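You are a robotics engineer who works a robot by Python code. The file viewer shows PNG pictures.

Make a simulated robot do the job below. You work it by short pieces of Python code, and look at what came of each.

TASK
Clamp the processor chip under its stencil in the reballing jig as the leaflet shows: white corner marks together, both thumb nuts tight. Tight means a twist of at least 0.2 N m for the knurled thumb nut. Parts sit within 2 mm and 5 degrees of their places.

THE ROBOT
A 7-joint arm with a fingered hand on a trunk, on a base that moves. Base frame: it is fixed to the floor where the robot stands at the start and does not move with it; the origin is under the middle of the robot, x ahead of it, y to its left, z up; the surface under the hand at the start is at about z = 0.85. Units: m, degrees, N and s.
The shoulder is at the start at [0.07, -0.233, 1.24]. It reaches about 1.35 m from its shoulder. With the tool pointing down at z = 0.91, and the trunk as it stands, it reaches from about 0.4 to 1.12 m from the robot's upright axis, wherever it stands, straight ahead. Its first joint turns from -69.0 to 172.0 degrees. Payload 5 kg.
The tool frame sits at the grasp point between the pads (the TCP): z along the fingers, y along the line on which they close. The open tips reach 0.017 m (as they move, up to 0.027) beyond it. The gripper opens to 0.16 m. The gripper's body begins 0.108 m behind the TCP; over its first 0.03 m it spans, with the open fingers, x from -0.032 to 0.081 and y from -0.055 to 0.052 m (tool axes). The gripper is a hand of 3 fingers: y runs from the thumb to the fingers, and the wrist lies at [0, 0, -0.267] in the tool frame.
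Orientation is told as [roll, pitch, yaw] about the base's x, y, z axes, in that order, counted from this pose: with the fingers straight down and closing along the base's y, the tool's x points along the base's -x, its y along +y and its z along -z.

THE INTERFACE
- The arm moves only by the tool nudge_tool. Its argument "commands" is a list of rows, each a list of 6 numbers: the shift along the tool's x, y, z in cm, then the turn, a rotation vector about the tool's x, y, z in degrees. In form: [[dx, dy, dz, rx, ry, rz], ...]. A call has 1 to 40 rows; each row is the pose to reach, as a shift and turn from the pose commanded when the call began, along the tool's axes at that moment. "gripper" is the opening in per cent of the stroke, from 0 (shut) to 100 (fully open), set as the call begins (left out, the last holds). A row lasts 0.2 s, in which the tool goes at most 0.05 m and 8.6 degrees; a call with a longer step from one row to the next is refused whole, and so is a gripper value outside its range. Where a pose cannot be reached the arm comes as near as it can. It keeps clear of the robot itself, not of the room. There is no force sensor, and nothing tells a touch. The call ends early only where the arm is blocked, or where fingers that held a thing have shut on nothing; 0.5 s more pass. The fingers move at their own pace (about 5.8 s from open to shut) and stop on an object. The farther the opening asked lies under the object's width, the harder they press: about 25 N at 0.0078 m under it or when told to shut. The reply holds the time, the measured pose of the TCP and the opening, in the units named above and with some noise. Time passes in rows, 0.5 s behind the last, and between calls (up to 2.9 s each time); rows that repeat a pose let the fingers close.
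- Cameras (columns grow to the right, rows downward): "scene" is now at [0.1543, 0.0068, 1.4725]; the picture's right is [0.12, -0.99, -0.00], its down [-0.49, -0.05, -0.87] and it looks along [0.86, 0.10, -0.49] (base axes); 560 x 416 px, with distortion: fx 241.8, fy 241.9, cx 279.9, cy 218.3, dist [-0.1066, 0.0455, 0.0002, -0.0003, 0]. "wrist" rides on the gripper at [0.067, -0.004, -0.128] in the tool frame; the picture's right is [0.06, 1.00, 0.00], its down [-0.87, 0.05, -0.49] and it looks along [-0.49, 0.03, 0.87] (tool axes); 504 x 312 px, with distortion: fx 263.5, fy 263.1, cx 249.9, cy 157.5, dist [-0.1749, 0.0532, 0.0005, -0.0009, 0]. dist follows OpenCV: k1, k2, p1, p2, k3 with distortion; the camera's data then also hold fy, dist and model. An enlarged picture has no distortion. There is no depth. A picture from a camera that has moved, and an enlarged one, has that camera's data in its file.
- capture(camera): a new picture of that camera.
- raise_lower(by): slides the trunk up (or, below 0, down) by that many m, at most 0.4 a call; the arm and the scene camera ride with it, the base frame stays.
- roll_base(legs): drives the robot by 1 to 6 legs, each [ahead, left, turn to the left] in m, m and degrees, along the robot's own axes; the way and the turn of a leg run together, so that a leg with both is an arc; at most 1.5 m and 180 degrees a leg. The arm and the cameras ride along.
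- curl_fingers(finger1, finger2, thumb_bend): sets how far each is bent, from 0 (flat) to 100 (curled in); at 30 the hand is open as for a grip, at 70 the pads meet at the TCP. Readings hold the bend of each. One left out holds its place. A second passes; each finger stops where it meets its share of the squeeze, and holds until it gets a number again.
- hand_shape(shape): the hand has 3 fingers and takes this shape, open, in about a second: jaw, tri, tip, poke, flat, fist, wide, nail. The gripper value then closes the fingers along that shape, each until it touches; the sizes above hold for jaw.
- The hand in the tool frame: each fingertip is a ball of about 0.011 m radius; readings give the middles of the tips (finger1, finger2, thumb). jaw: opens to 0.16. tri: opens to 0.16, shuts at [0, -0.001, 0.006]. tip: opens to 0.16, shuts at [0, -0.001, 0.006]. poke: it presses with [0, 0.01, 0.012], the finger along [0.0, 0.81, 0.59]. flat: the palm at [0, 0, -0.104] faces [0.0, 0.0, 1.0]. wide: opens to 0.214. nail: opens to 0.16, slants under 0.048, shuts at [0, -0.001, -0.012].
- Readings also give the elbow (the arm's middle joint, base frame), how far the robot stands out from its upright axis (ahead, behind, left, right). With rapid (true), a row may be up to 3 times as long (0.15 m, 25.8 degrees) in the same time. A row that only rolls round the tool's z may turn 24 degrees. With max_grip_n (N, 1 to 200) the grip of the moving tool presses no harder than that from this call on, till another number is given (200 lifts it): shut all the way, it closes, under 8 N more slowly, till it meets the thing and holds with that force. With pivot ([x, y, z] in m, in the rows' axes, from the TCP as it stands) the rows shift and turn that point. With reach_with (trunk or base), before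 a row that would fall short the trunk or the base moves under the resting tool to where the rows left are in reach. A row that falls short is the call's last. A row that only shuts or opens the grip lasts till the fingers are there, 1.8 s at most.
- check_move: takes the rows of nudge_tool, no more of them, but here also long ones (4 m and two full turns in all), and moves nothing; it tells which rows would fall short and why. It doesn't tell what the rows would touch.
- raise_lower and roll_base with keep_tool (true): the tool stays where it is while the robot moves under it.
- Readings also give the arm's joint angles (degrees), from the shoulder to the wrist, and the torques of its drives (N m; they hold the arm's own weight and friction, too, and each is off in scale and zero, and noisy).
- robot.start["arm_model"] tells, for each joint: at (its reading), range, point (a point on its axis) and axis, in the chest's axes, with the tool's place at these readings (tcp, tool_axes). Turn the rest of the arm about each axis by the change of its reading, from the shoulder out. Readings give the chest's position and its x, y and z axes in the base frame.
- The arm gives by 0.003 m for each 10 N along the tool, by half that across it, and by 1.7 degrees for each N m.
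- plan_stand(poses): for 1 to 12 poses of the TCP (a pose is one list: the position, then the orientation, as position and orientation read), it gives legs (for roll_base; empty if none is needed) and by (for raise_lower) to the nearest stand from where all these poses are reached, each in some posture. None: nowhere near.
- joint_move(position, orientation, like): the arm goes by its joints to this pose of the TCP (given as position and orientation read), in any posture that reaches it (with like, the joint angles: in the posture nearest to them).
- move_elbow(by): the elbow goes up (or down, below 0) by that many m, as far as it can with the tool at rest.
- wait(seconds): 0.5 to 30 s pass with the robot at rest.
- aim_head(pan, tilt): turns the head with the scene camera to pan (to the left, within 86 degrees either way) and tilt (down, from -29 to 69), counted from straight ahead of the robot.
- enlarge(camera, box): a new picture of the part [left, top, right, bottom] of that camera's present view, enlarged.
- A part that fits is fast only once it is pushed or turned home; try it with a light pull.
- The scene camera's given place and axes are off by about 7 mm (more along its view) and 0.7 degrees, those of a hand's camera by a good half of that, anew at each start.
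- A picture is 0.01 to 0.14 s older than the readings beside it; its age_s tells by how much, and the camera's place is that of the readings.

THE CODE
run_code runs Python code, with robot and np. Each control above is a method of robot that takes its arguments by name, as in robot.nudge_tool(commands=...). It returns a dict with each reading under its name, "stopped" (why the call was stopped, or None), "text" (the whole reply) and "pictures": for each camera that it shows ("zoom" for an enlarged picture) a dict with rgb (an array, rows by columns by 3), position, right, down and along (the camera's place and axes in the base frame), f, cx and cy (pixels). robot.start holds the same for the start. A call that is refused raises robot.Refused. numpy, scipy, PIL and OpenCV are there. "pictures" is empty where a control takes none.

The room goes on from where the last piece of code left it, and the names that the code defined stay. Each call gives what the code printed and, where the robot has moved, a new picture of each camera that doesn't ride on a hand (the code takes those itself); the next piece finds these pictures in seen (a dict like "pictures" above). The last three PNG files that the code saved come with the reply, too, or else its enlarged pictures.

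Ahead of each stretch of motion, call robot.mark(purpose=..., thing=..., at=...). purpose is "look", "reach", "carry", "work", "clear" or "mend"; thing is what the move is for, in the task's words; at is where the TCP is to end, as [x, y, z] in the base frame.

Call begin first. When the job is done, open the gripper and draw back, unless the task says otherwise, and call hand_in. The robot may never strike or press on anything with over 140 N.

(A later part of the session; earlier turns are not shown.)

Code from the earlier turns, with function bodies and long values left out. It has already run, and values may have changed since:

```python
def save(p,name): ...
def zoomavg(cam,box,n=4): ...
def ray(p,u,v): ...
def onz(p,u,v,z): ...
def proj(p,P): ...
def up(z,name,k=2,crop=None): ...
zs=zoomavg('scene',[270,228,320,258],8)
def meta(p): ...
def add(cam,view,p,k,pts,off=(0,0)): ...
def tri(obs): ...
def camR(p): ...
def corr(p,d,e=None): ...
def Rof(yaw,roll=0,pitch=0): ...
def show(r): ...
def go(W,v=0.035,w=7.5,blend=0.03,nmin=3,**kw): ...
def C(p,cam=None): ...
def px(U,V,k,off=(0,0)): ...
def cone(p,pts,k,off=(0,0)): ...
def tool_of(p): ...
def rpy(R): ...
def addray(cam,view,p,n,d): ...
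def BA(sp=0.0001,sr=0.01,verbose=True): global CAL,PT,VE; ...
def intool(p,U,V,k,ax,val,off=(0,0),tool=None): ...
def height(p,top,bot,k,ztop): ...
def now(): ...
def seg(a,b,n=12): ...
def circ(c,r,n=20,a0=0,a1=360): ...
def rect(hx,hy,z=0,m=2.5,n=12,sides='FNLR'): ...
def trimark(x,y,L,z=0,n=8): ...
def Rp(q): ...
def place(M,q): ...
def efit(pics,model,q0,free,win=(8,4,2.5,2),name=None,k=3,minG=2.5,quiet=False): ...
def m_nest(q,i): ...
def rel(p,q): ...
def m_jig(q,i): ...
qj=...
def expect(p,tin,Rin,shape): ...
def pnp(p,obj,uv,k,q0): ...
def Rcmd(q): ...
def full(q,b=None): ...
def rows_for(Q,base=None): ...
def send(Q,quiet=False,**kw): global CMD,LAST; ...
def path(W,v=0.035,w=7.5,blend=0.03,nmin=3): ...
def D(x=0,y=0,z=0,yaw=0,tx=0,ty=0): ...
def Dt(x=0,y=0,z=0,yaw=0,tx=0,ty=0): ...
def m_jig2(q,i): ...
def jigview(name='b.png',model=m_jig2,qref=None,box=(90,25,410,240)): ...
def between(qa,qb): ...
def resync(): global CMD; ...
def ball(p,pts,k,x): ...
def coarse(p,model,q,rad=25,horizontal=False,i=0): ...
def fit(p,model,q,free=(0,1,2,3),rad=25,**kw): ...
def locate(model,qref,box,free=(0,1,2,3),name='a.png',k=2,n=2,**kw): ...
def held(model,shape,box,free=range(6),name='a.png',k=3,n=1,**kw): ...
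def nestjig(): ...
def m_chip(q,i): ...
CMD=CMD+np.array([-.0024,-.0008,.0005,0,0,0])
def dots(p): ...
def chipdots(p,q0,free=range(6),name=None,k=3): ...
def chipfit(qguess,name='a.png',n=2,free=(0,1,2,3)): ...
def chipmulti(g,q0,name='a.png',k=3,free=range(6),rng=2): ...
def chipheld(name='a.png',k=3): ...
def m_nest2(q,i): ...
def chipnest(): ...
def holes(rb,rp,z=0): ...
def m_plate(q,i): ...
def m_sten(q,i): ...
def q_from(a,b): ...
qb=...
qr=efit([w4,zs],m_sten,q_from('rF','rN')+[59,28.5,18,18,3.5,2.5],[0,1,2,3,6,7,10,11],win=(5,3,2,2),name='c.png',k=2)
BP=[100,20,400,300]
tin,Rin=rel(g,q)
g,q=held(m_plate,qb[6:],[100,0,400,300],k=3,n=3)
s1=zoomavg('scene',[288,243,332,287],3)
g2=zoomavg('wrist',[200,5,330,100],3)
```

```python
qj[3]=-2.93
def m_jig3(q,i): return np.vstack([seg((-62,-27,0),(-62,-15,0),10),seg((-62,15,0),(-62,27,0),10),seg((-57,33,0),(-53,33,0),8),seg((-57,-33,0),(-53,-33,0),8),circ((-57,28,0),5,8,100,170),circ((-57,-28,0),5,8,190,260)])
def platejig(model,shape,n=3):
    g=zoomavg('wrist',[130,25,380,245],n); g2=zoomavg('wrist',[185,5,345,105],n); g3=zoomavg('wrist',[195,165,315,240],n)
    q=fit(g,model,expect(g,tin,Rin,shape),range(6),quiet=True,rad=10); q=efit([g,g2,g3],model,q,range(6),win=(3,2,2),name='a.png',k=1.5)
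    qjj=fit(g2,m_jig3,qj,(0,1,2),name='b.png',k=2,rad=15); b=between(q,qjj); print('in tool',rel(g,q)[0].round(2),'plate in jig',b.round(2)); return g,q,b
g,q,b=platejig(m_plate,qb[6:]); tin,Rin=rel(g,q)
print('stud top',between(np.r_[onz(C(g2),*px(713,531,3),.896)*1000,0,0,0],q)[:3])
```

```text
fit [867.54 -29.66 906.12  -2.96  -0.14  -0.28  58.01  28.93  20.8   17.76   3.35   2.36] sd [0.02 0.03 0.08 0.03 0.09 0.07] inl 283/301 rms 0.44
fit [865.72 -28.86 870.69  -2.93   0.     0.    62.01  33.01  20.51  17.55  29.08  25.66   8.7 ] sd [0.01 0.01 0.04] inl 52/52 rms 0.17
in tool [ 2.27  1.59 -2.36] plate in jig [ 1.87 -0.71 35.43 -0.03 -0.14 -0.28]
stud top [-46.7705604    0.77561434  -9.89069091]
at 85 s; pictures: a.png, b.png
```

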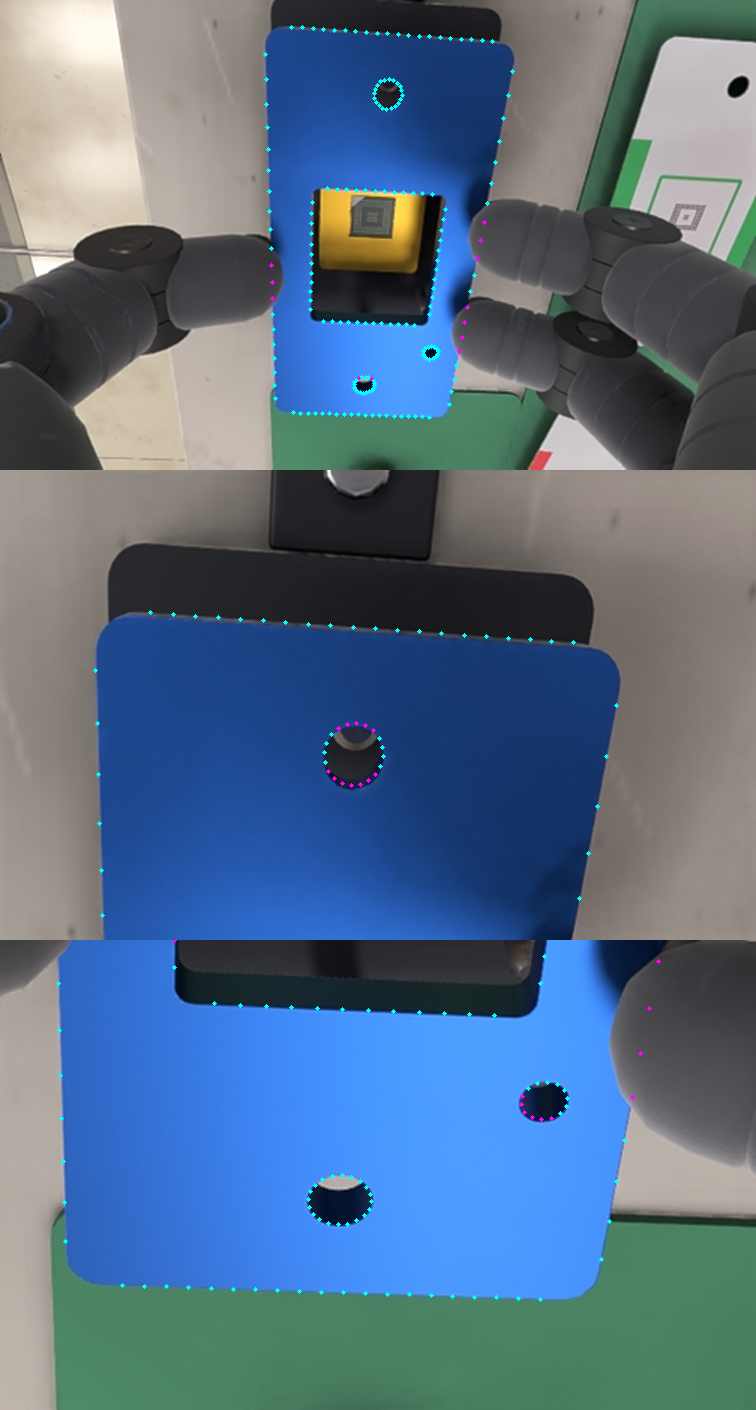

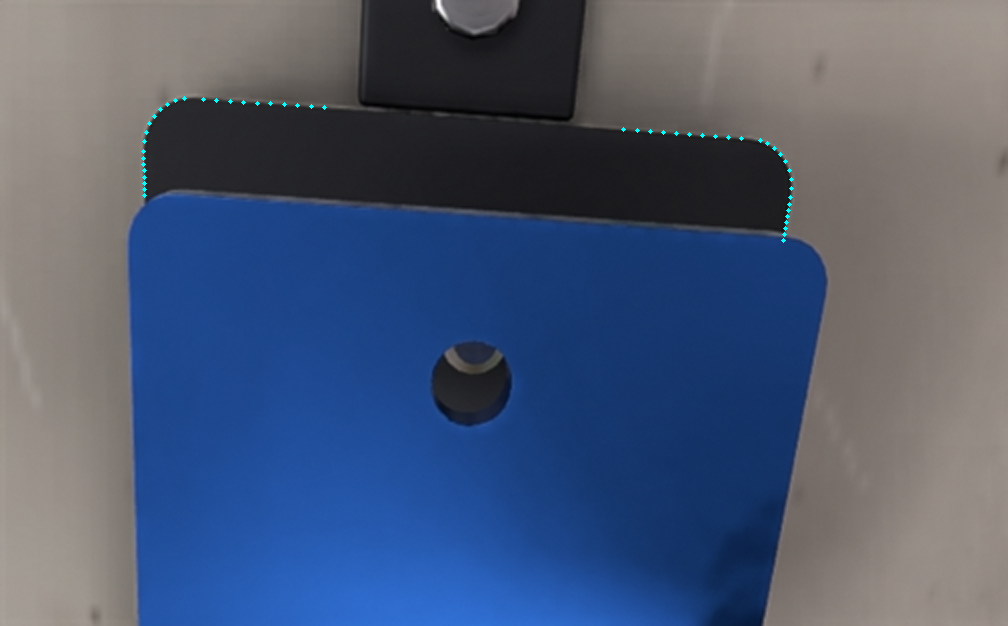

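```python
def m_plate(q,i): return np.vstack([rect(q[6],q[7],m=6,n=20,sides='FLR'),rect(q[8],q[9],m=4),holes(q[10],q[11])])
def DJ(x,y,z,yaw=0,tx=0,ty=0):
    d=Rp(qj)@np.array([x,y,0.]); return D(d[0],d[1],z,yaw,tx,ty)
send([DJ(-1,.35,-.6),DJ(-1.8,.6,-1.3),DJ(-2,.7,-1.9),DJ(-2,.7,-2.3)])
g,q,b=platejig(m_plate,qb[6:])
```

```text
t 85.4 pos [0.868, -0.0325, 0.9021] ori [1.2, -0.3, -2.8] open 0.0505 stopped None
 cmd [ 0.8654 -0.0301  0.9007 -2.85   -1.4     0.    ] tips [[0.015, 0.0344, -0.01], [-0.0149, 0.0354, -0.01], [-0.0001, -0.0353, -0.0109]] bend [61.0, 61.0, 50.0]
 q [108.4, 15.9, -118.5, 84.2, -67.2, 19.6, 70.9] tau [51.37, -1.31, 13.05, -8.19, 0.2, 0.09, 0.35]
fit [864.71 -30.04 903.39  -3.    -0.09  -0.31  58.01  28.93  20.8   17.76   3.35   2.36] sd [0.04 0.02 0.07 0.03 0.08 0.06] inl 253/264 rms 0.36
fit [865.25 -28.99 869.65  -2.93   0.     0.    62.01  33.01  20.51  17.55  29.08  25.66   8.7 ] sd [0.01 0.01 0.05] inl 43/44 rms 0.15
in tool [ 1.95  1.6  -2.06] plate in jig [-0.49 -1.08 33.74 -0.07 -0.09 -0.31]
at 85 s; pictures: scene, a.png, b.png
```

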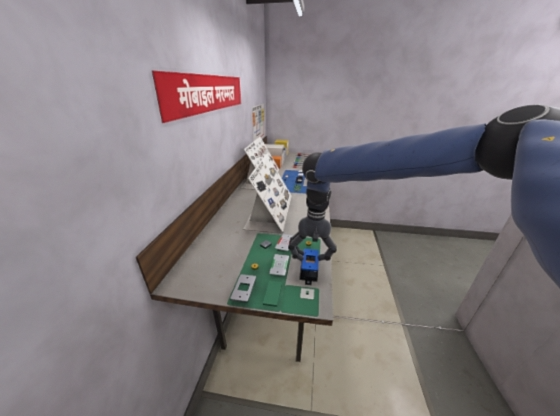

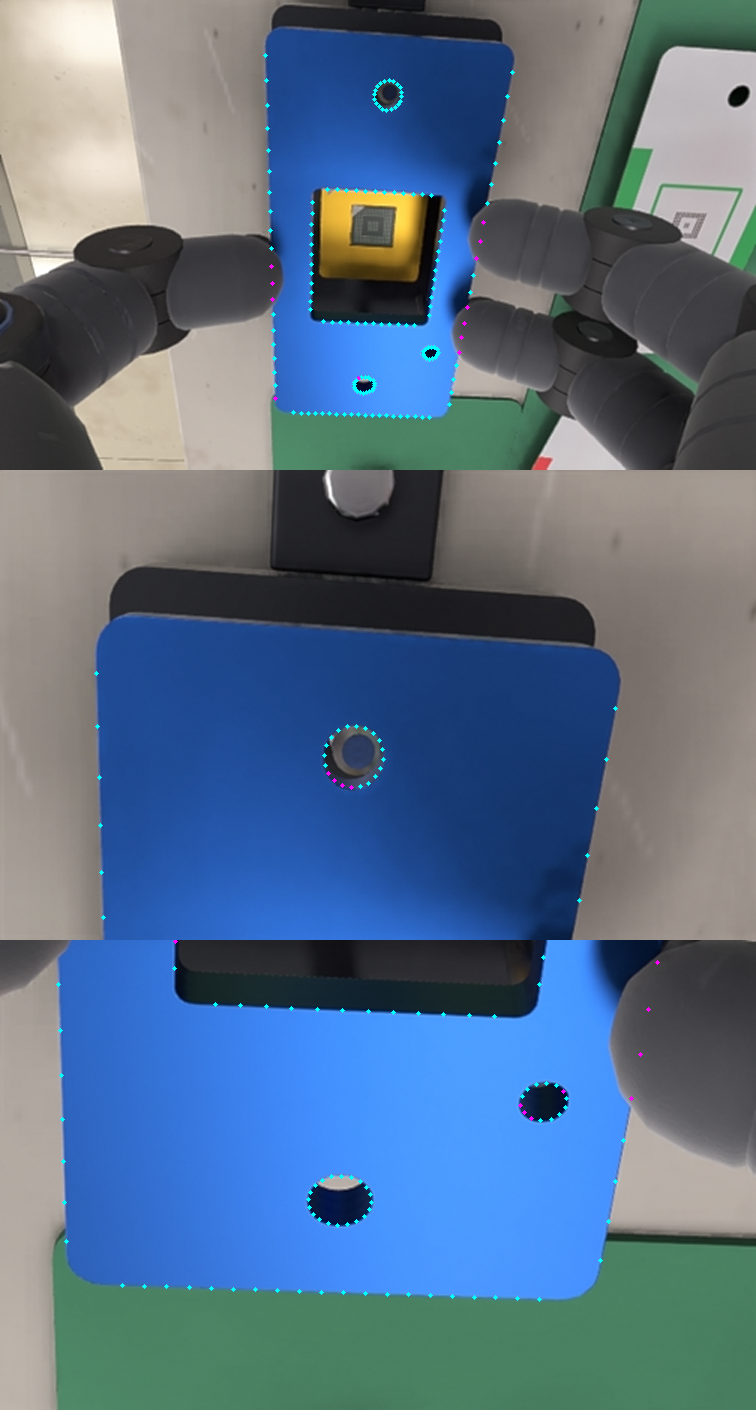

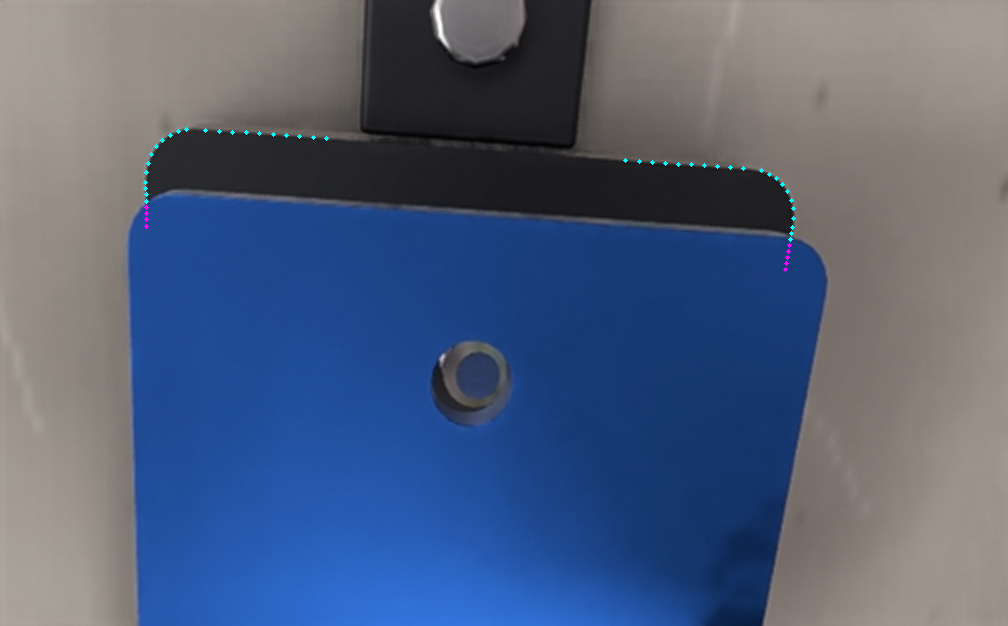

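```python
send([DJ(.25,.25,-.5),DJ(.4,.4,-1.0),DJ(.4,.4,-1.4)])
g,q,b=platejig(m_plate,qb[6:])
if np.hypot(b[0],b[1])<0.65:
    send([D(z=-1),D(z=-2),D(z=-3.2),D(z=-4.5)])
    g,q,b=platejig(m_plate,qb[6:])
```

```text
t 86.5 pos [0.8663, -0.0321, 0.8997] ori [1.2, -0.3, -2.8] open 0.0505 stopped None
 cmd [ 0.8659 -0.0297  0.8993 -2.85   -1.4     0.    ] tips [[0.015, 0.0344, -0.01], [-0.0149, 0.0354, -0.01], [-0.0001, -0.0353, -0.0109]] bend [61.0, 61.0, 50.0]
 q [108.2, 15.9, -118.5, 84.2, -67.1, 19.5, 70.9] tau [52.02, -0.67, 12.85, -7.69, 0.33, -0.13, 0.37]
fit [865.73 -29.26 900.35  -2.86  -0.18  -0.27  58.01  28.93  20.8   17.76   3.35   2.36] sd [0.04 0.02 0.09 0.03 0.08 0.06] inl 258/265 rms 0.39
fit [866.1  -29.38 869.18  -2.93   0.     0.    62.01  33.01  20.51  17.55  29.08  25.66   8.7 ] sd [0.01 0.01 0.05] inl 45/46 rms 0.15
in tool [ 1.85  1.57 -1.92] plate in jig [-0.38  0.1  31.18  0.07 -0.18 -0.27]
t 87.5 pos [0.8678, -0.0299, 0.8941] ori [1.2, -0.3, -2.8] open 0.0505 stopped None
 cmd [ 0.8659 -0.0297  0.8948 -2.85   -1.4     0.    ] tips [[0.015, 0.0344, -0.01], [-0.0149, 0.0354, -0.01], [-0.0001, -0.0353, -0.0109]] bend [61.0, 61.0, 50.0]
 q [107.8, 15.8, -118.5, 84.1, -67.0, 19.2, 70.9] tau [51.57, -0.95, 13.05, -7.62, 0.09, 0.13, 0.41]
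fit [865.77 -29.   895.28  -2.81  -0.13  -0.13  58.01  28.93  20.8   17.76   3.35   2.36] sd [0.05 0.02 0.09 0.03 0.09 0.06] inl 236/266 rms 0.39
fit [866.44 -29.54 869.1   -2.93   0.     0.    62.01  33.01  20.51  17.55  29.08  25.66   8.7 ] sd [0.01 0.01 0.05] inl 45/45 rms 0.17
in tool [ 1.9   1.56 -2.09] plate in jig [-0.7   0.51 26.18  0.12 -0.13 -0.13]
at 88 s; pictures: scene, a.png, b.png
```

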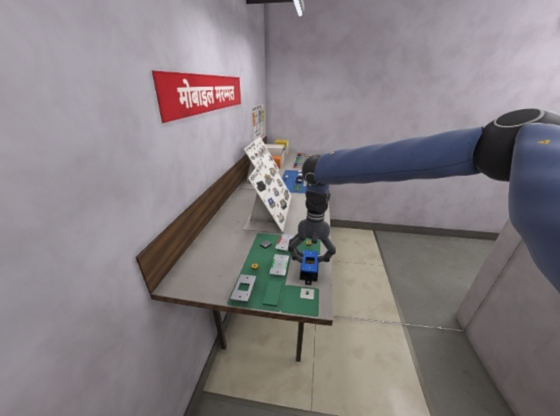

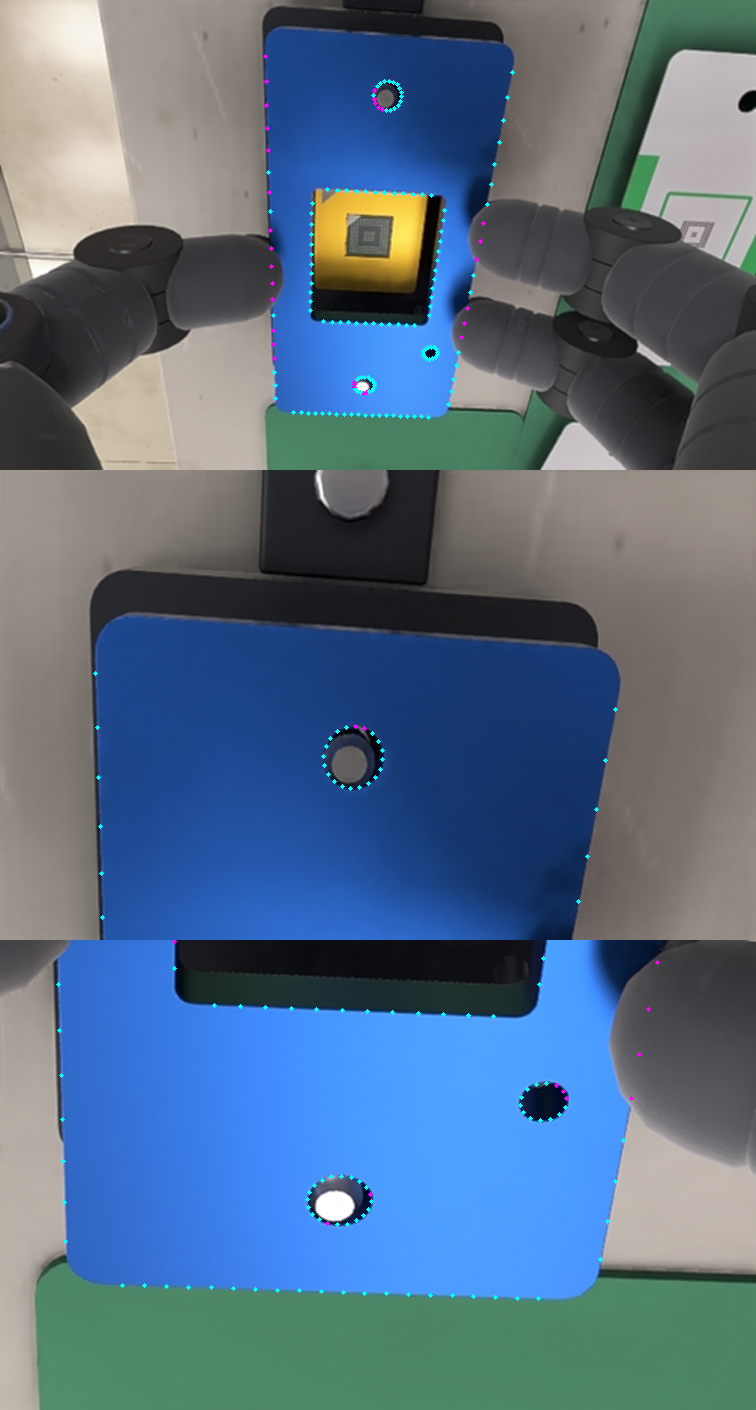

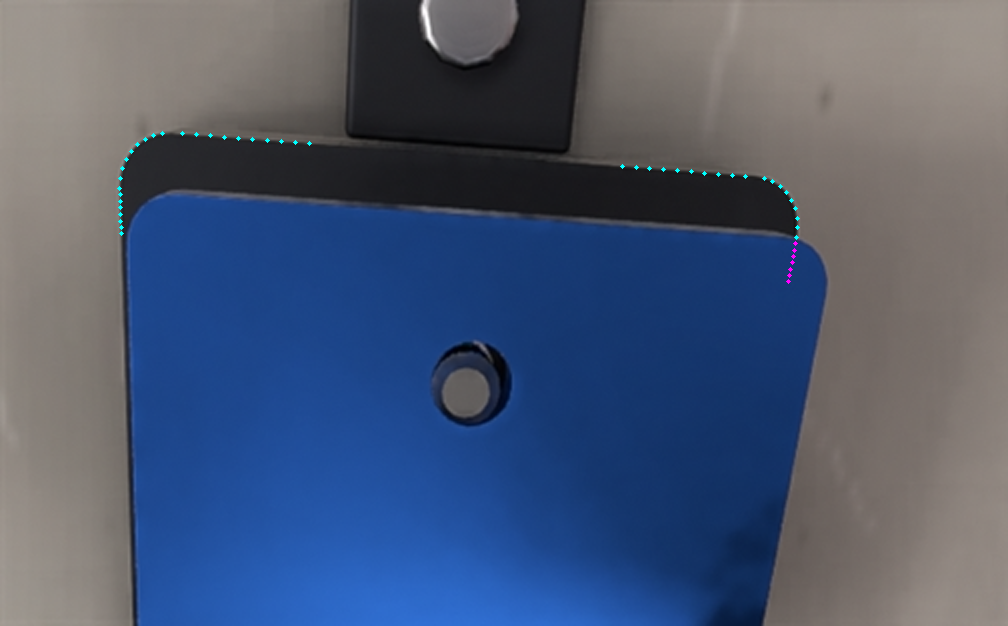

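```python
go([DJ(.9,-.3,-4),DJ(.9,-.3,-12.8)],v=.0035,blend=.001)
g,q,b=platejig(m_plate,qb[6:])
if abs(b[0]-.5)<.75 and abs(b[1]+.37)<.75 and b[2]<15:
    go([DJ(0,0,-(b[2]-5.6))],v=.003)
    g,q,b=platejig(m_plate,qb[6:])
s1=zoomavg('scene',[288,243,332,287],3); up(s1,'c.png',2)
```

```text
t 89.0 pos [0.8681, -0.0305, 0.8832] ori [1.3, -0.2, -2.9] open 0.0505 stopped None
 cmd [ 0.8667 -0.0301  0.882  -2.85   -1.4     0.    ] tips [[0.0152, 0.0354, -0.0096], [-0.0149, 0.0354, -0.01], [-0.0001, -0.0353, -0.0109]] bend [61.0, 61.0, 50.0]
 q [106.9, 15.8, -118.7, 83.7, -66.6, 18.6, 70.7] tau [52.46, -0.18, 13.29, -7.65, 0.23, -0.14, 0.36]
fit [866.26 -30.66 884.34  -2.9   -0.14   0.13  58.01  28.93  20.8   17.76   3.35   2.36] sd [0.05 0.02 0.09 0.02 0.08 0.06] inl 204/249 rms 0.38
fit [866.29 -30.24 870.1   -2.93   0.     0.    62.01  33.01  20.51  17.55  29.08  25.66   8.7 ] sd [0.01 0.01 0.04] inl 52/52 rms 0.21
in tool [ 2.19  1.59 -2.56] plate in jig [-0.01 -0.42 14.24  0.03 -0.14  0.13]
t 90.2 pos [0.8686, -0.0314, 0.8751] ori [1.3, -0.2, -2.9] open 0.0505 stopped None
 cmd [ 0.8667 -0.0301  0.8734 -2.85   -1.4     0.    ] tips [[0.0154, 0.0344, -0.0099], [-0.0149, 0.0354, -0.01], [-0.0001, -0.0353, -0.0109]] bend [61.0, 61.0, 50.0]
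 q [106.4, 15.8, -118.8, 83.6, -66.3, 18.2, 70.7] tau [51.26, -1.02, 12.78, -7.72, 0.22, -0.06, 0.37]
fit [866.75 -30.47 875.55  -2.88  -0.11   0.02  58.01  28.93  20.8   17.76   3.35   2.36] sd [0.03 0.01 0.06 0.02 0.07 0.04] inl 203/243 rms 0.33
fit [866.55 -29.94 868.75  -2.93   0.     0.    62.01  33.01  20.51  17.55  29.08  25.66   8.7 ] sd [0.01 0.01 0.03] inl 52/52 rms 0.14
in tool [ 2.1   1.53 -2.32] plate in jig [ 0.23 -0.52  6.79  0.05 -0.11  0.02]
at 90 s; pictures: scene, a.png, b.png, c.png
```

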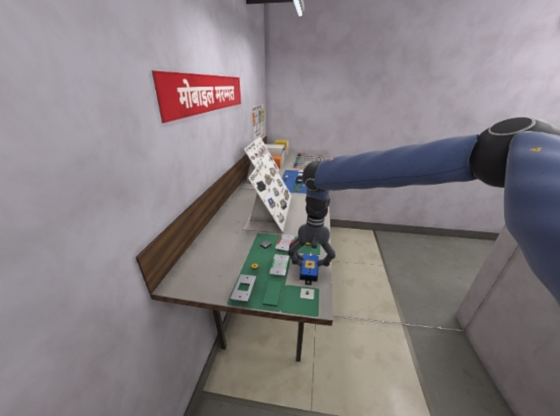

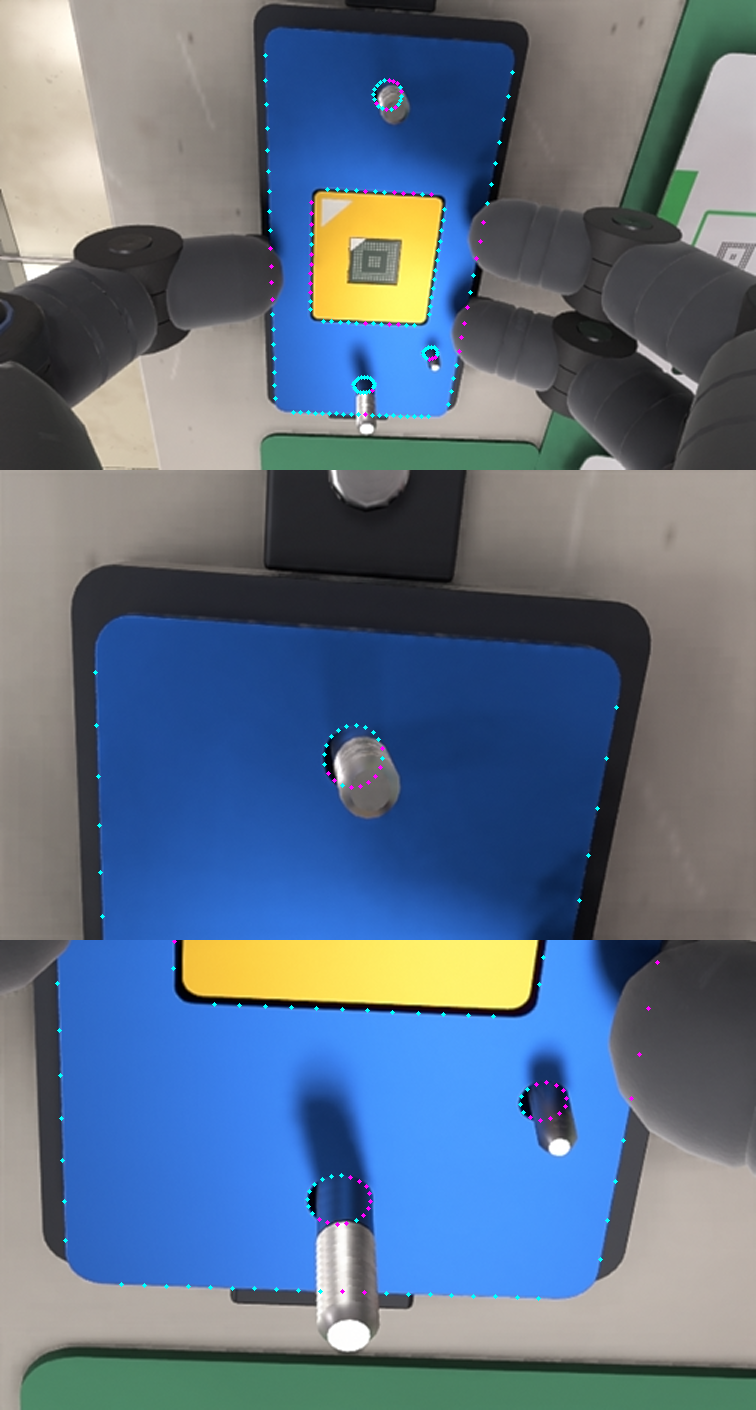

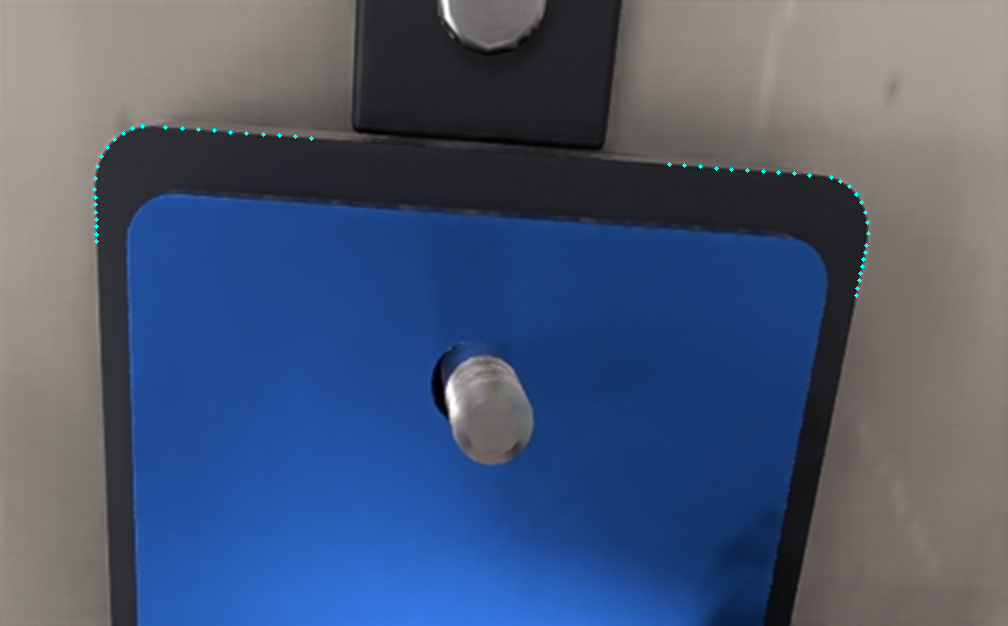

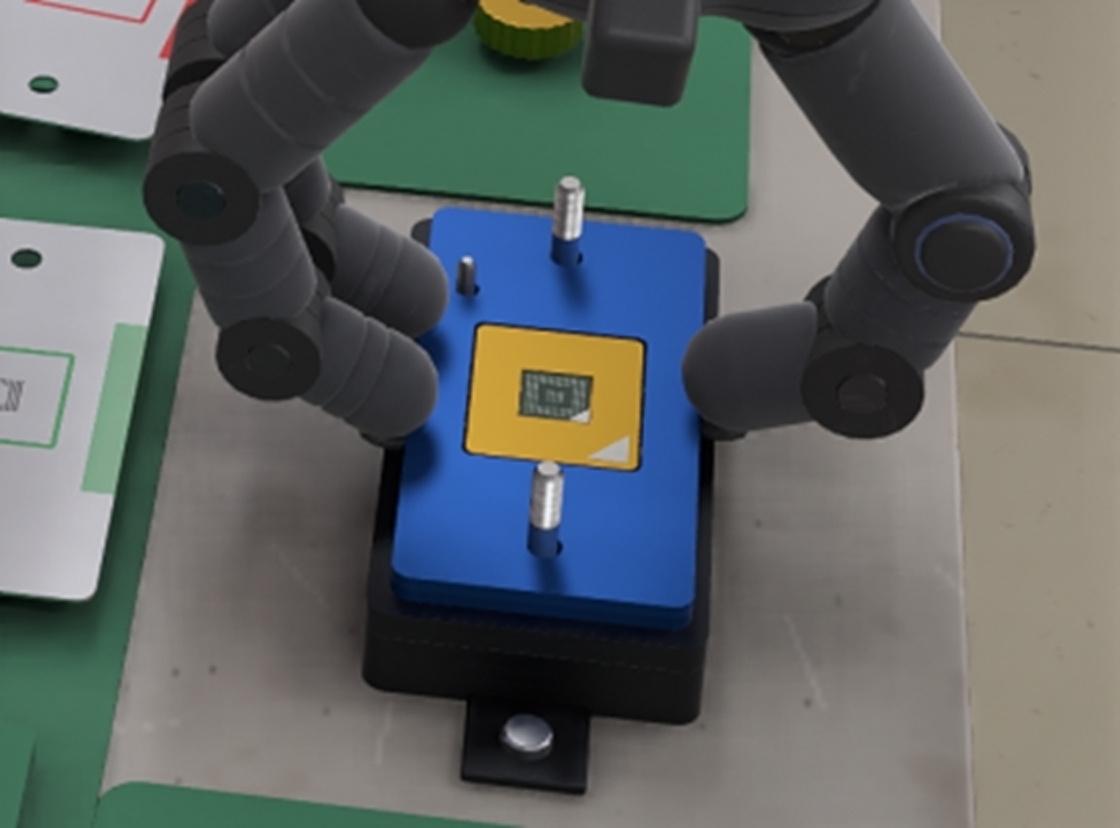

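```python
robot.mark(purpose='clear',thing='blue spacer plate',at=[0.8667,-0.030,0.91])
send([D(z=-.3),D(z=1),D(z=4),D(z=10)],gripper=33.3)
def m_plate_o(q,i): return rect(q[6],q[7],m=6,n=20,sides='FLR')
def stack(z,shape,name='a.png'):
    gj=zoomavg('wrist',[130,10,380,235],3); qjj=fit(gj,m_jig4,qj,(0,1,2),rad=8,quiet=True)
    qq=efit([gj],m_plate_o,np.r_[qjj[:2],qjj[2]+z,qj[3],0,0,shape],range(6),win=(3,2,2),name=name,quiet=True); print('top part in jig',between(qq,qjj).round(2))
def m_jig4(q,i): return np.vstack([m_jig3(q,i),rect(62,33,m=6,n=25,sides='FLR')])
stack(6,qb[6:])
s1=zoomavg('scene',[252,275,295,308],3); up(s1,'b.png',2)
print(robot.check_move(commands=rows_for([[.87,-.028,.912,-3,0,0],[1.0236,.0762,.9,-12,0,0],[1.0236,.0762,.856,-12,0,0]]))['text'])
for P in ([333,400],): print('leaflet foot',onz(C(zs),*px(275,180,2),.85))
```

```text
t 91.5 pos [0.8671, -0.0296, 0.8839] ori [1.4, -0.2, -2.8] open 0.0529 stopped None
 cmd [ 0.8667 -0.0301  0.8834 -2.85   -1.4     0.    ] tips [[0.0155, 0.037, -0.0079], [-0.0148, 0.0371, -0.0086], [-0.0002, -0.0385, -0.01]] bend [60.0, 60.0, 45.0]
 q [107.4, 15.7, -119.1, 84.0, -66.2, 19.0, 71.0] tau [51.0, -1.0, 12.5, -8.13, 0.09, 0.07, 0.35]
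top part in jig [-0.41 -0.61  6.92  0.04  0.07  0.27]
every row is in reach
fingertips at the last pose, as now bent (base frame): [[1.017, 0.115, 0.865], [1.047, 0.108, 0.865], [1.016, 0.038, 0.866]]
leaflet foot [1.11238158 0.09814665 0.85      ]
at 92 s; pictures: scene, a.png, b.png
```

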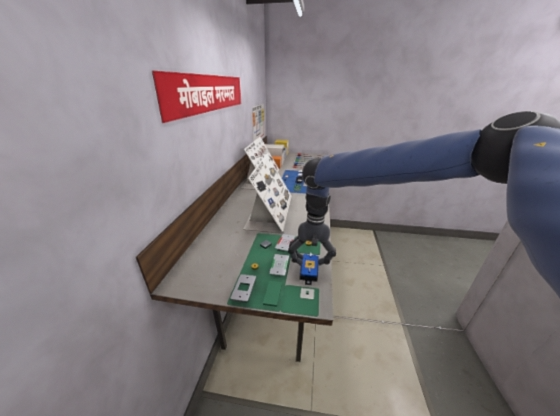

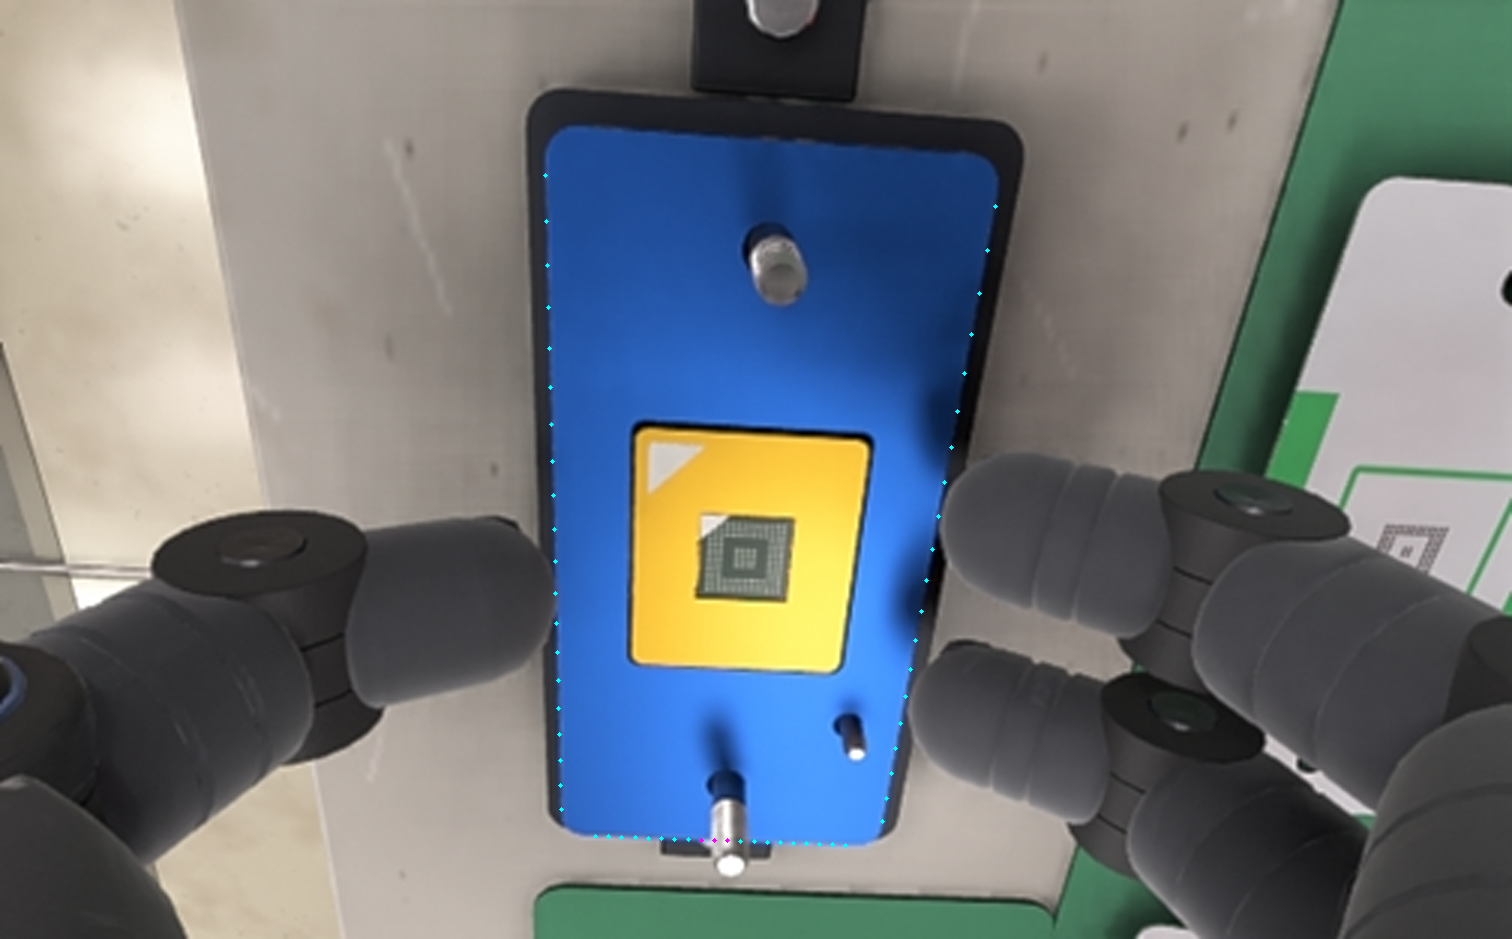

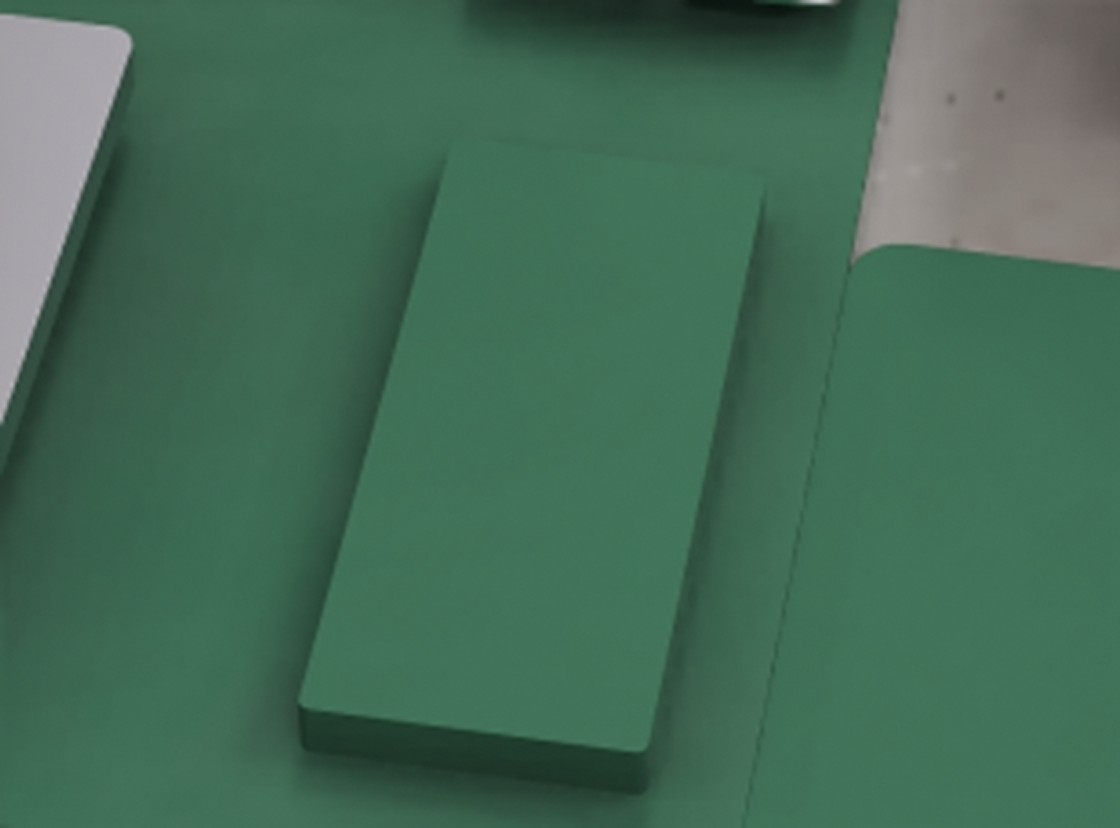

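```python
robot.mark(purpose='reach',thing='red stencil',at=[1.0236,0.0762,0.856])
go([[.875,-.024,.911,-3.5,-1.2],[1.012,.069,.905,-11,0],[1.0236,.0762,.873,-12,0]],v=.03,blend=.022)
g,q,Tt=locate(m_sten,qr,BP,k=3)
s1=zoomavg('scene',[265,225,305,255],3); up(s1,'b.png',2.5)
s2=zoomavg('scene',[296,250,326,284],4); s2['rgb']*=1.5; up(s2,'c.png',2.5)
```

```text
t 94.6 pos [1.0236, 0.0763, 0.8735] ori [-0.3, -0.1, -11.7] open 0.0531 stopped None
 cmd [  1.0236   0.0762   0.873  -12.       0.       0.    ] tips [[0.0155, 0.037, -0.0079], [-0.0148, 0.0371, -0.0086], [-0.0002, -0.0385, -0.01]] bend [60.0, 60.0, 43.0]
 q [98.3, -11.3, -131.3, 31.8, -72.1, 39.9, 58.3] tau [57.37, 1.87, 4.77, -15.69, 0.15, 0.03, 0.37]
fit [1023.68   77.07  860.59  -12.05    0.      0.     58.18   29.13   18.     18.      3.29    2.24] sd [0.02 0.01 0.04 0.02] inl 134/134 rms 0.15
true tcp [1.0238 0.0749 0.8723] rpy [ -0.3   -0.13 -11.67] true-cmd [ 0.2 -1.3 -0.7] part in tool [ 0.48  1.31 11.84]
at 95 s; pictures: scene, a.png, b.png, c.png
```

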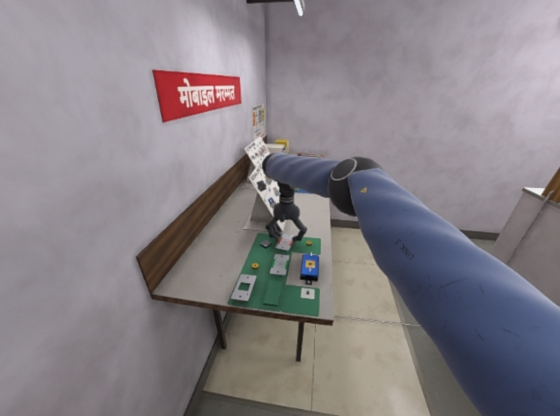

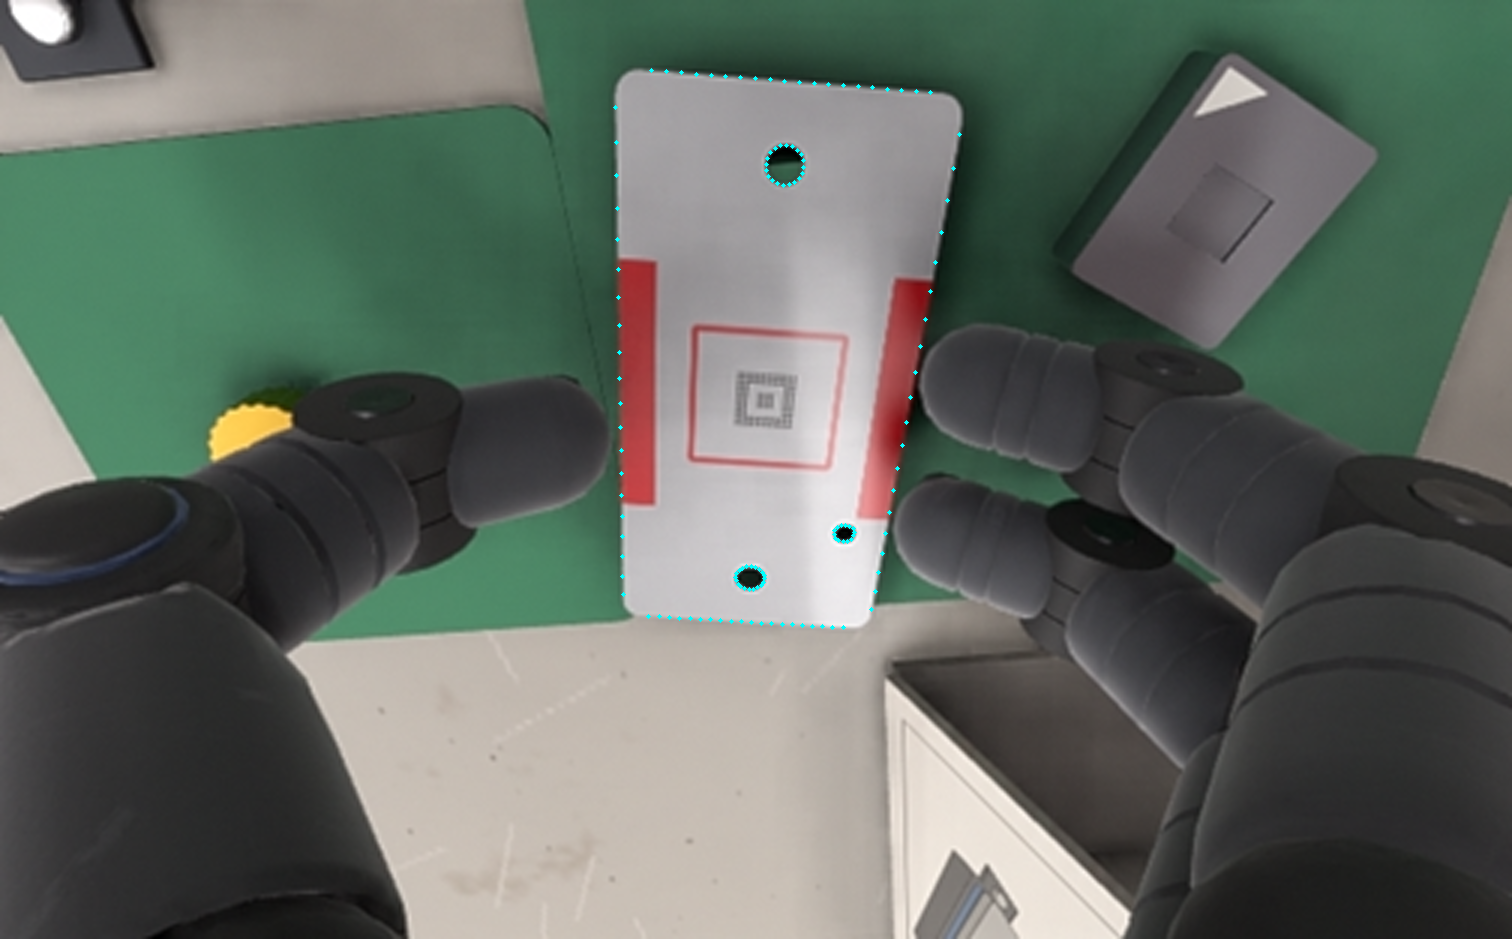

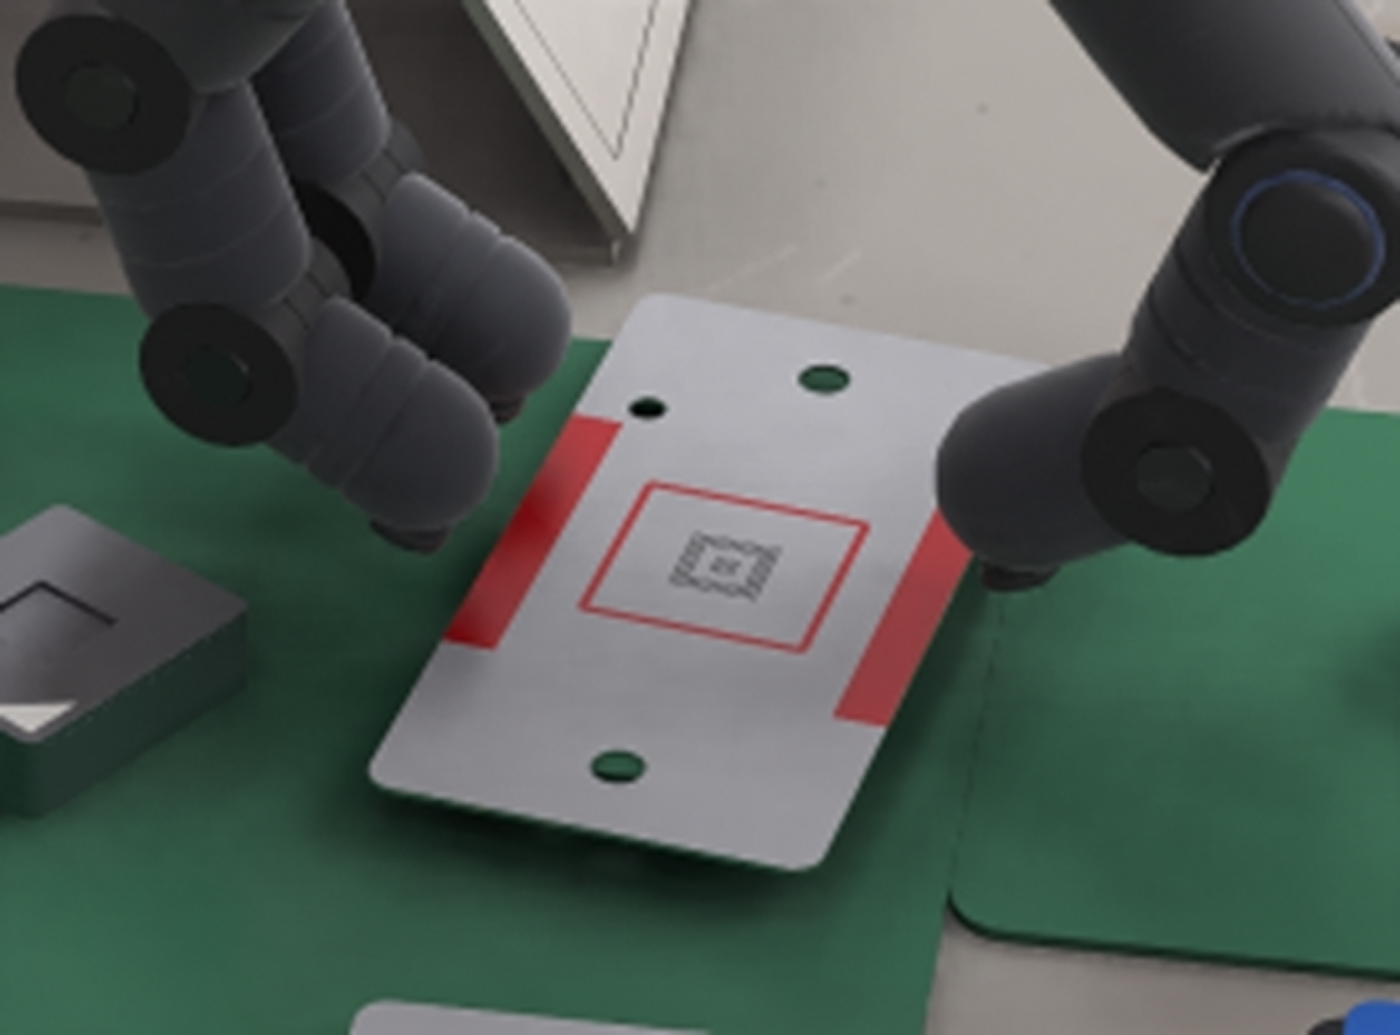

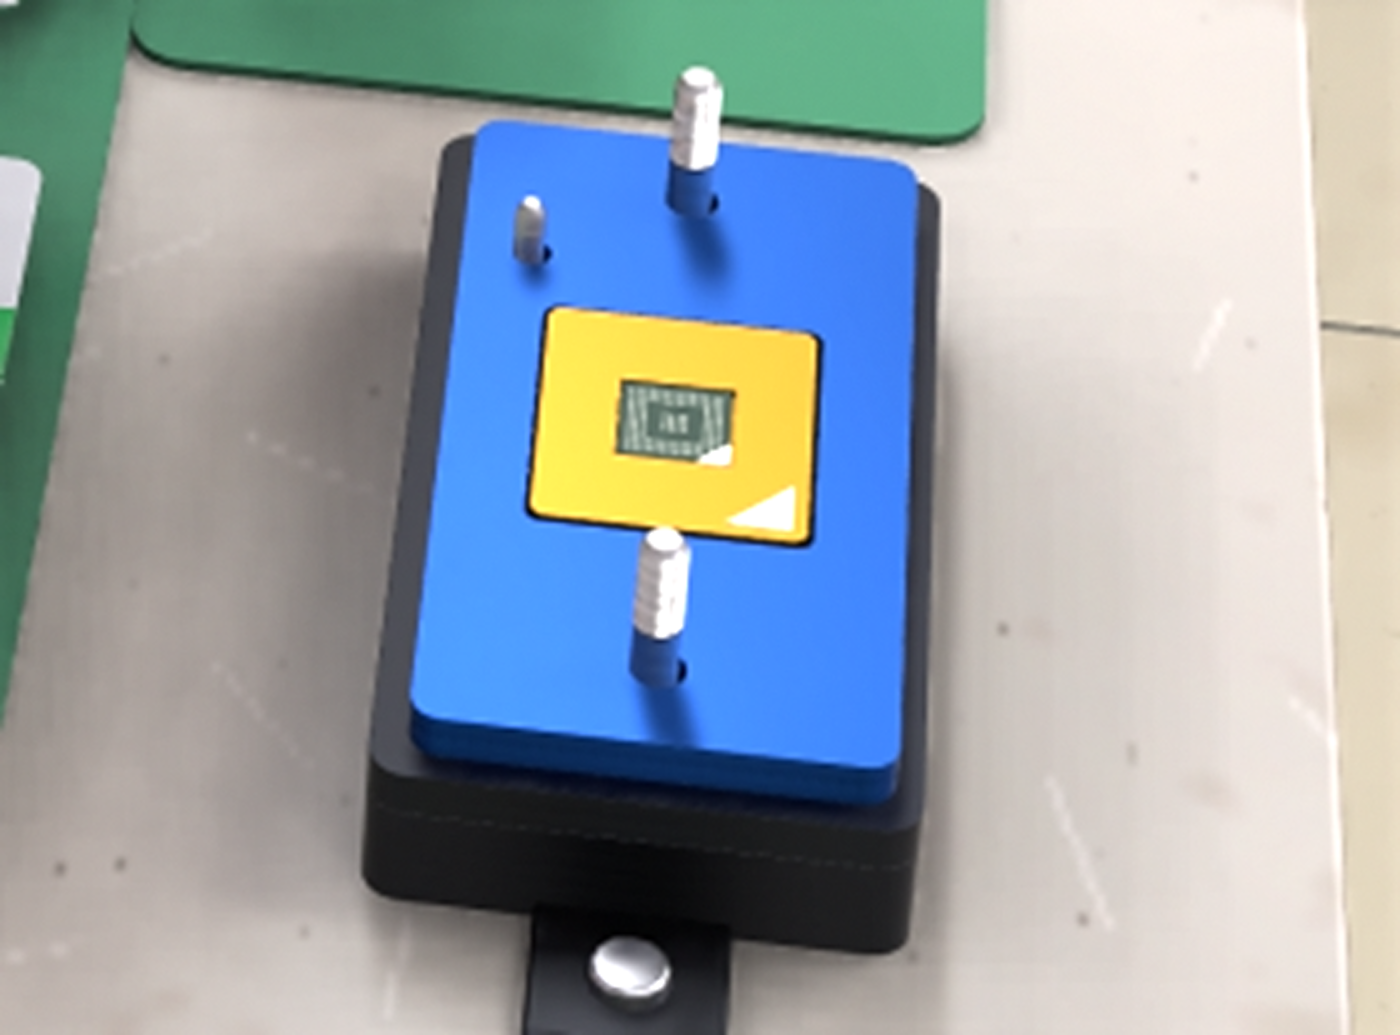

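```python
go([Dt(.5,1.0,-9,-.3),Dt(.5,1.0,-15.2,-.3)],v=.006)
g,q,Tt=locate(m_sten,qr,BP,free=range(6),k=2); t=rel(g,q)[0]
if -4.5<t[2]<-2.4 and abs(t[1])<1.5:
    send([CMD.copy()]*4,gripper=27,max_grip_n=10)
    g,q,Tt=locate(m_sten,qr,BP,free=range(6),k=2)
tin,Rin=rel(g,q)
s1=zoomavg('scene',[265,225,305,255],2); up(s1,'b.png',2.5)
g2=zoomavg('wrist',[160,115,340,200],1); g2['rgb']*=1.3; up(g2,'c.png',3)
```

```text
t 95.9 pos [1.0237, 0.0748, 0.8589] ori [-0.1, 0.0, -12.2] open 0.0531 stopped None
 cmd [  1.0233   0.0773   0.8578 -12.3      0.       0.    ] tips [[0.0155, 0.037, -0.0079], [-0.0148, 0.0371, -0.0086], [-0.0002, -0.0385, -0.01]] bend [60.0, 60.0, 43.0]
 q [97.4, -11.4, -131.2, 31.2, -71.7, 39.3, 58.8] tau [56.89, 1.86, 4.67, -15.24, -0.01, 0.0, 0.41]
fit [1023.49   76.44  861.81  -12.15   -0.05    0.04   58.18   29.13   18.     18.      3.29    2.24] sd [0.02 0.02 0.07 0.02 0.14 0.06] inl 132/134 rms 0.19
true tcp [1.0237 0.0756 0.8588] rpy [ -0.23  -0.16 -12.24] true-cmd [ 0.4 -1.7  1. ] part in tool [ 0.21  0.58 -1.74]
at 96 s; pictures: scene, a.png, b.png, c.png
```

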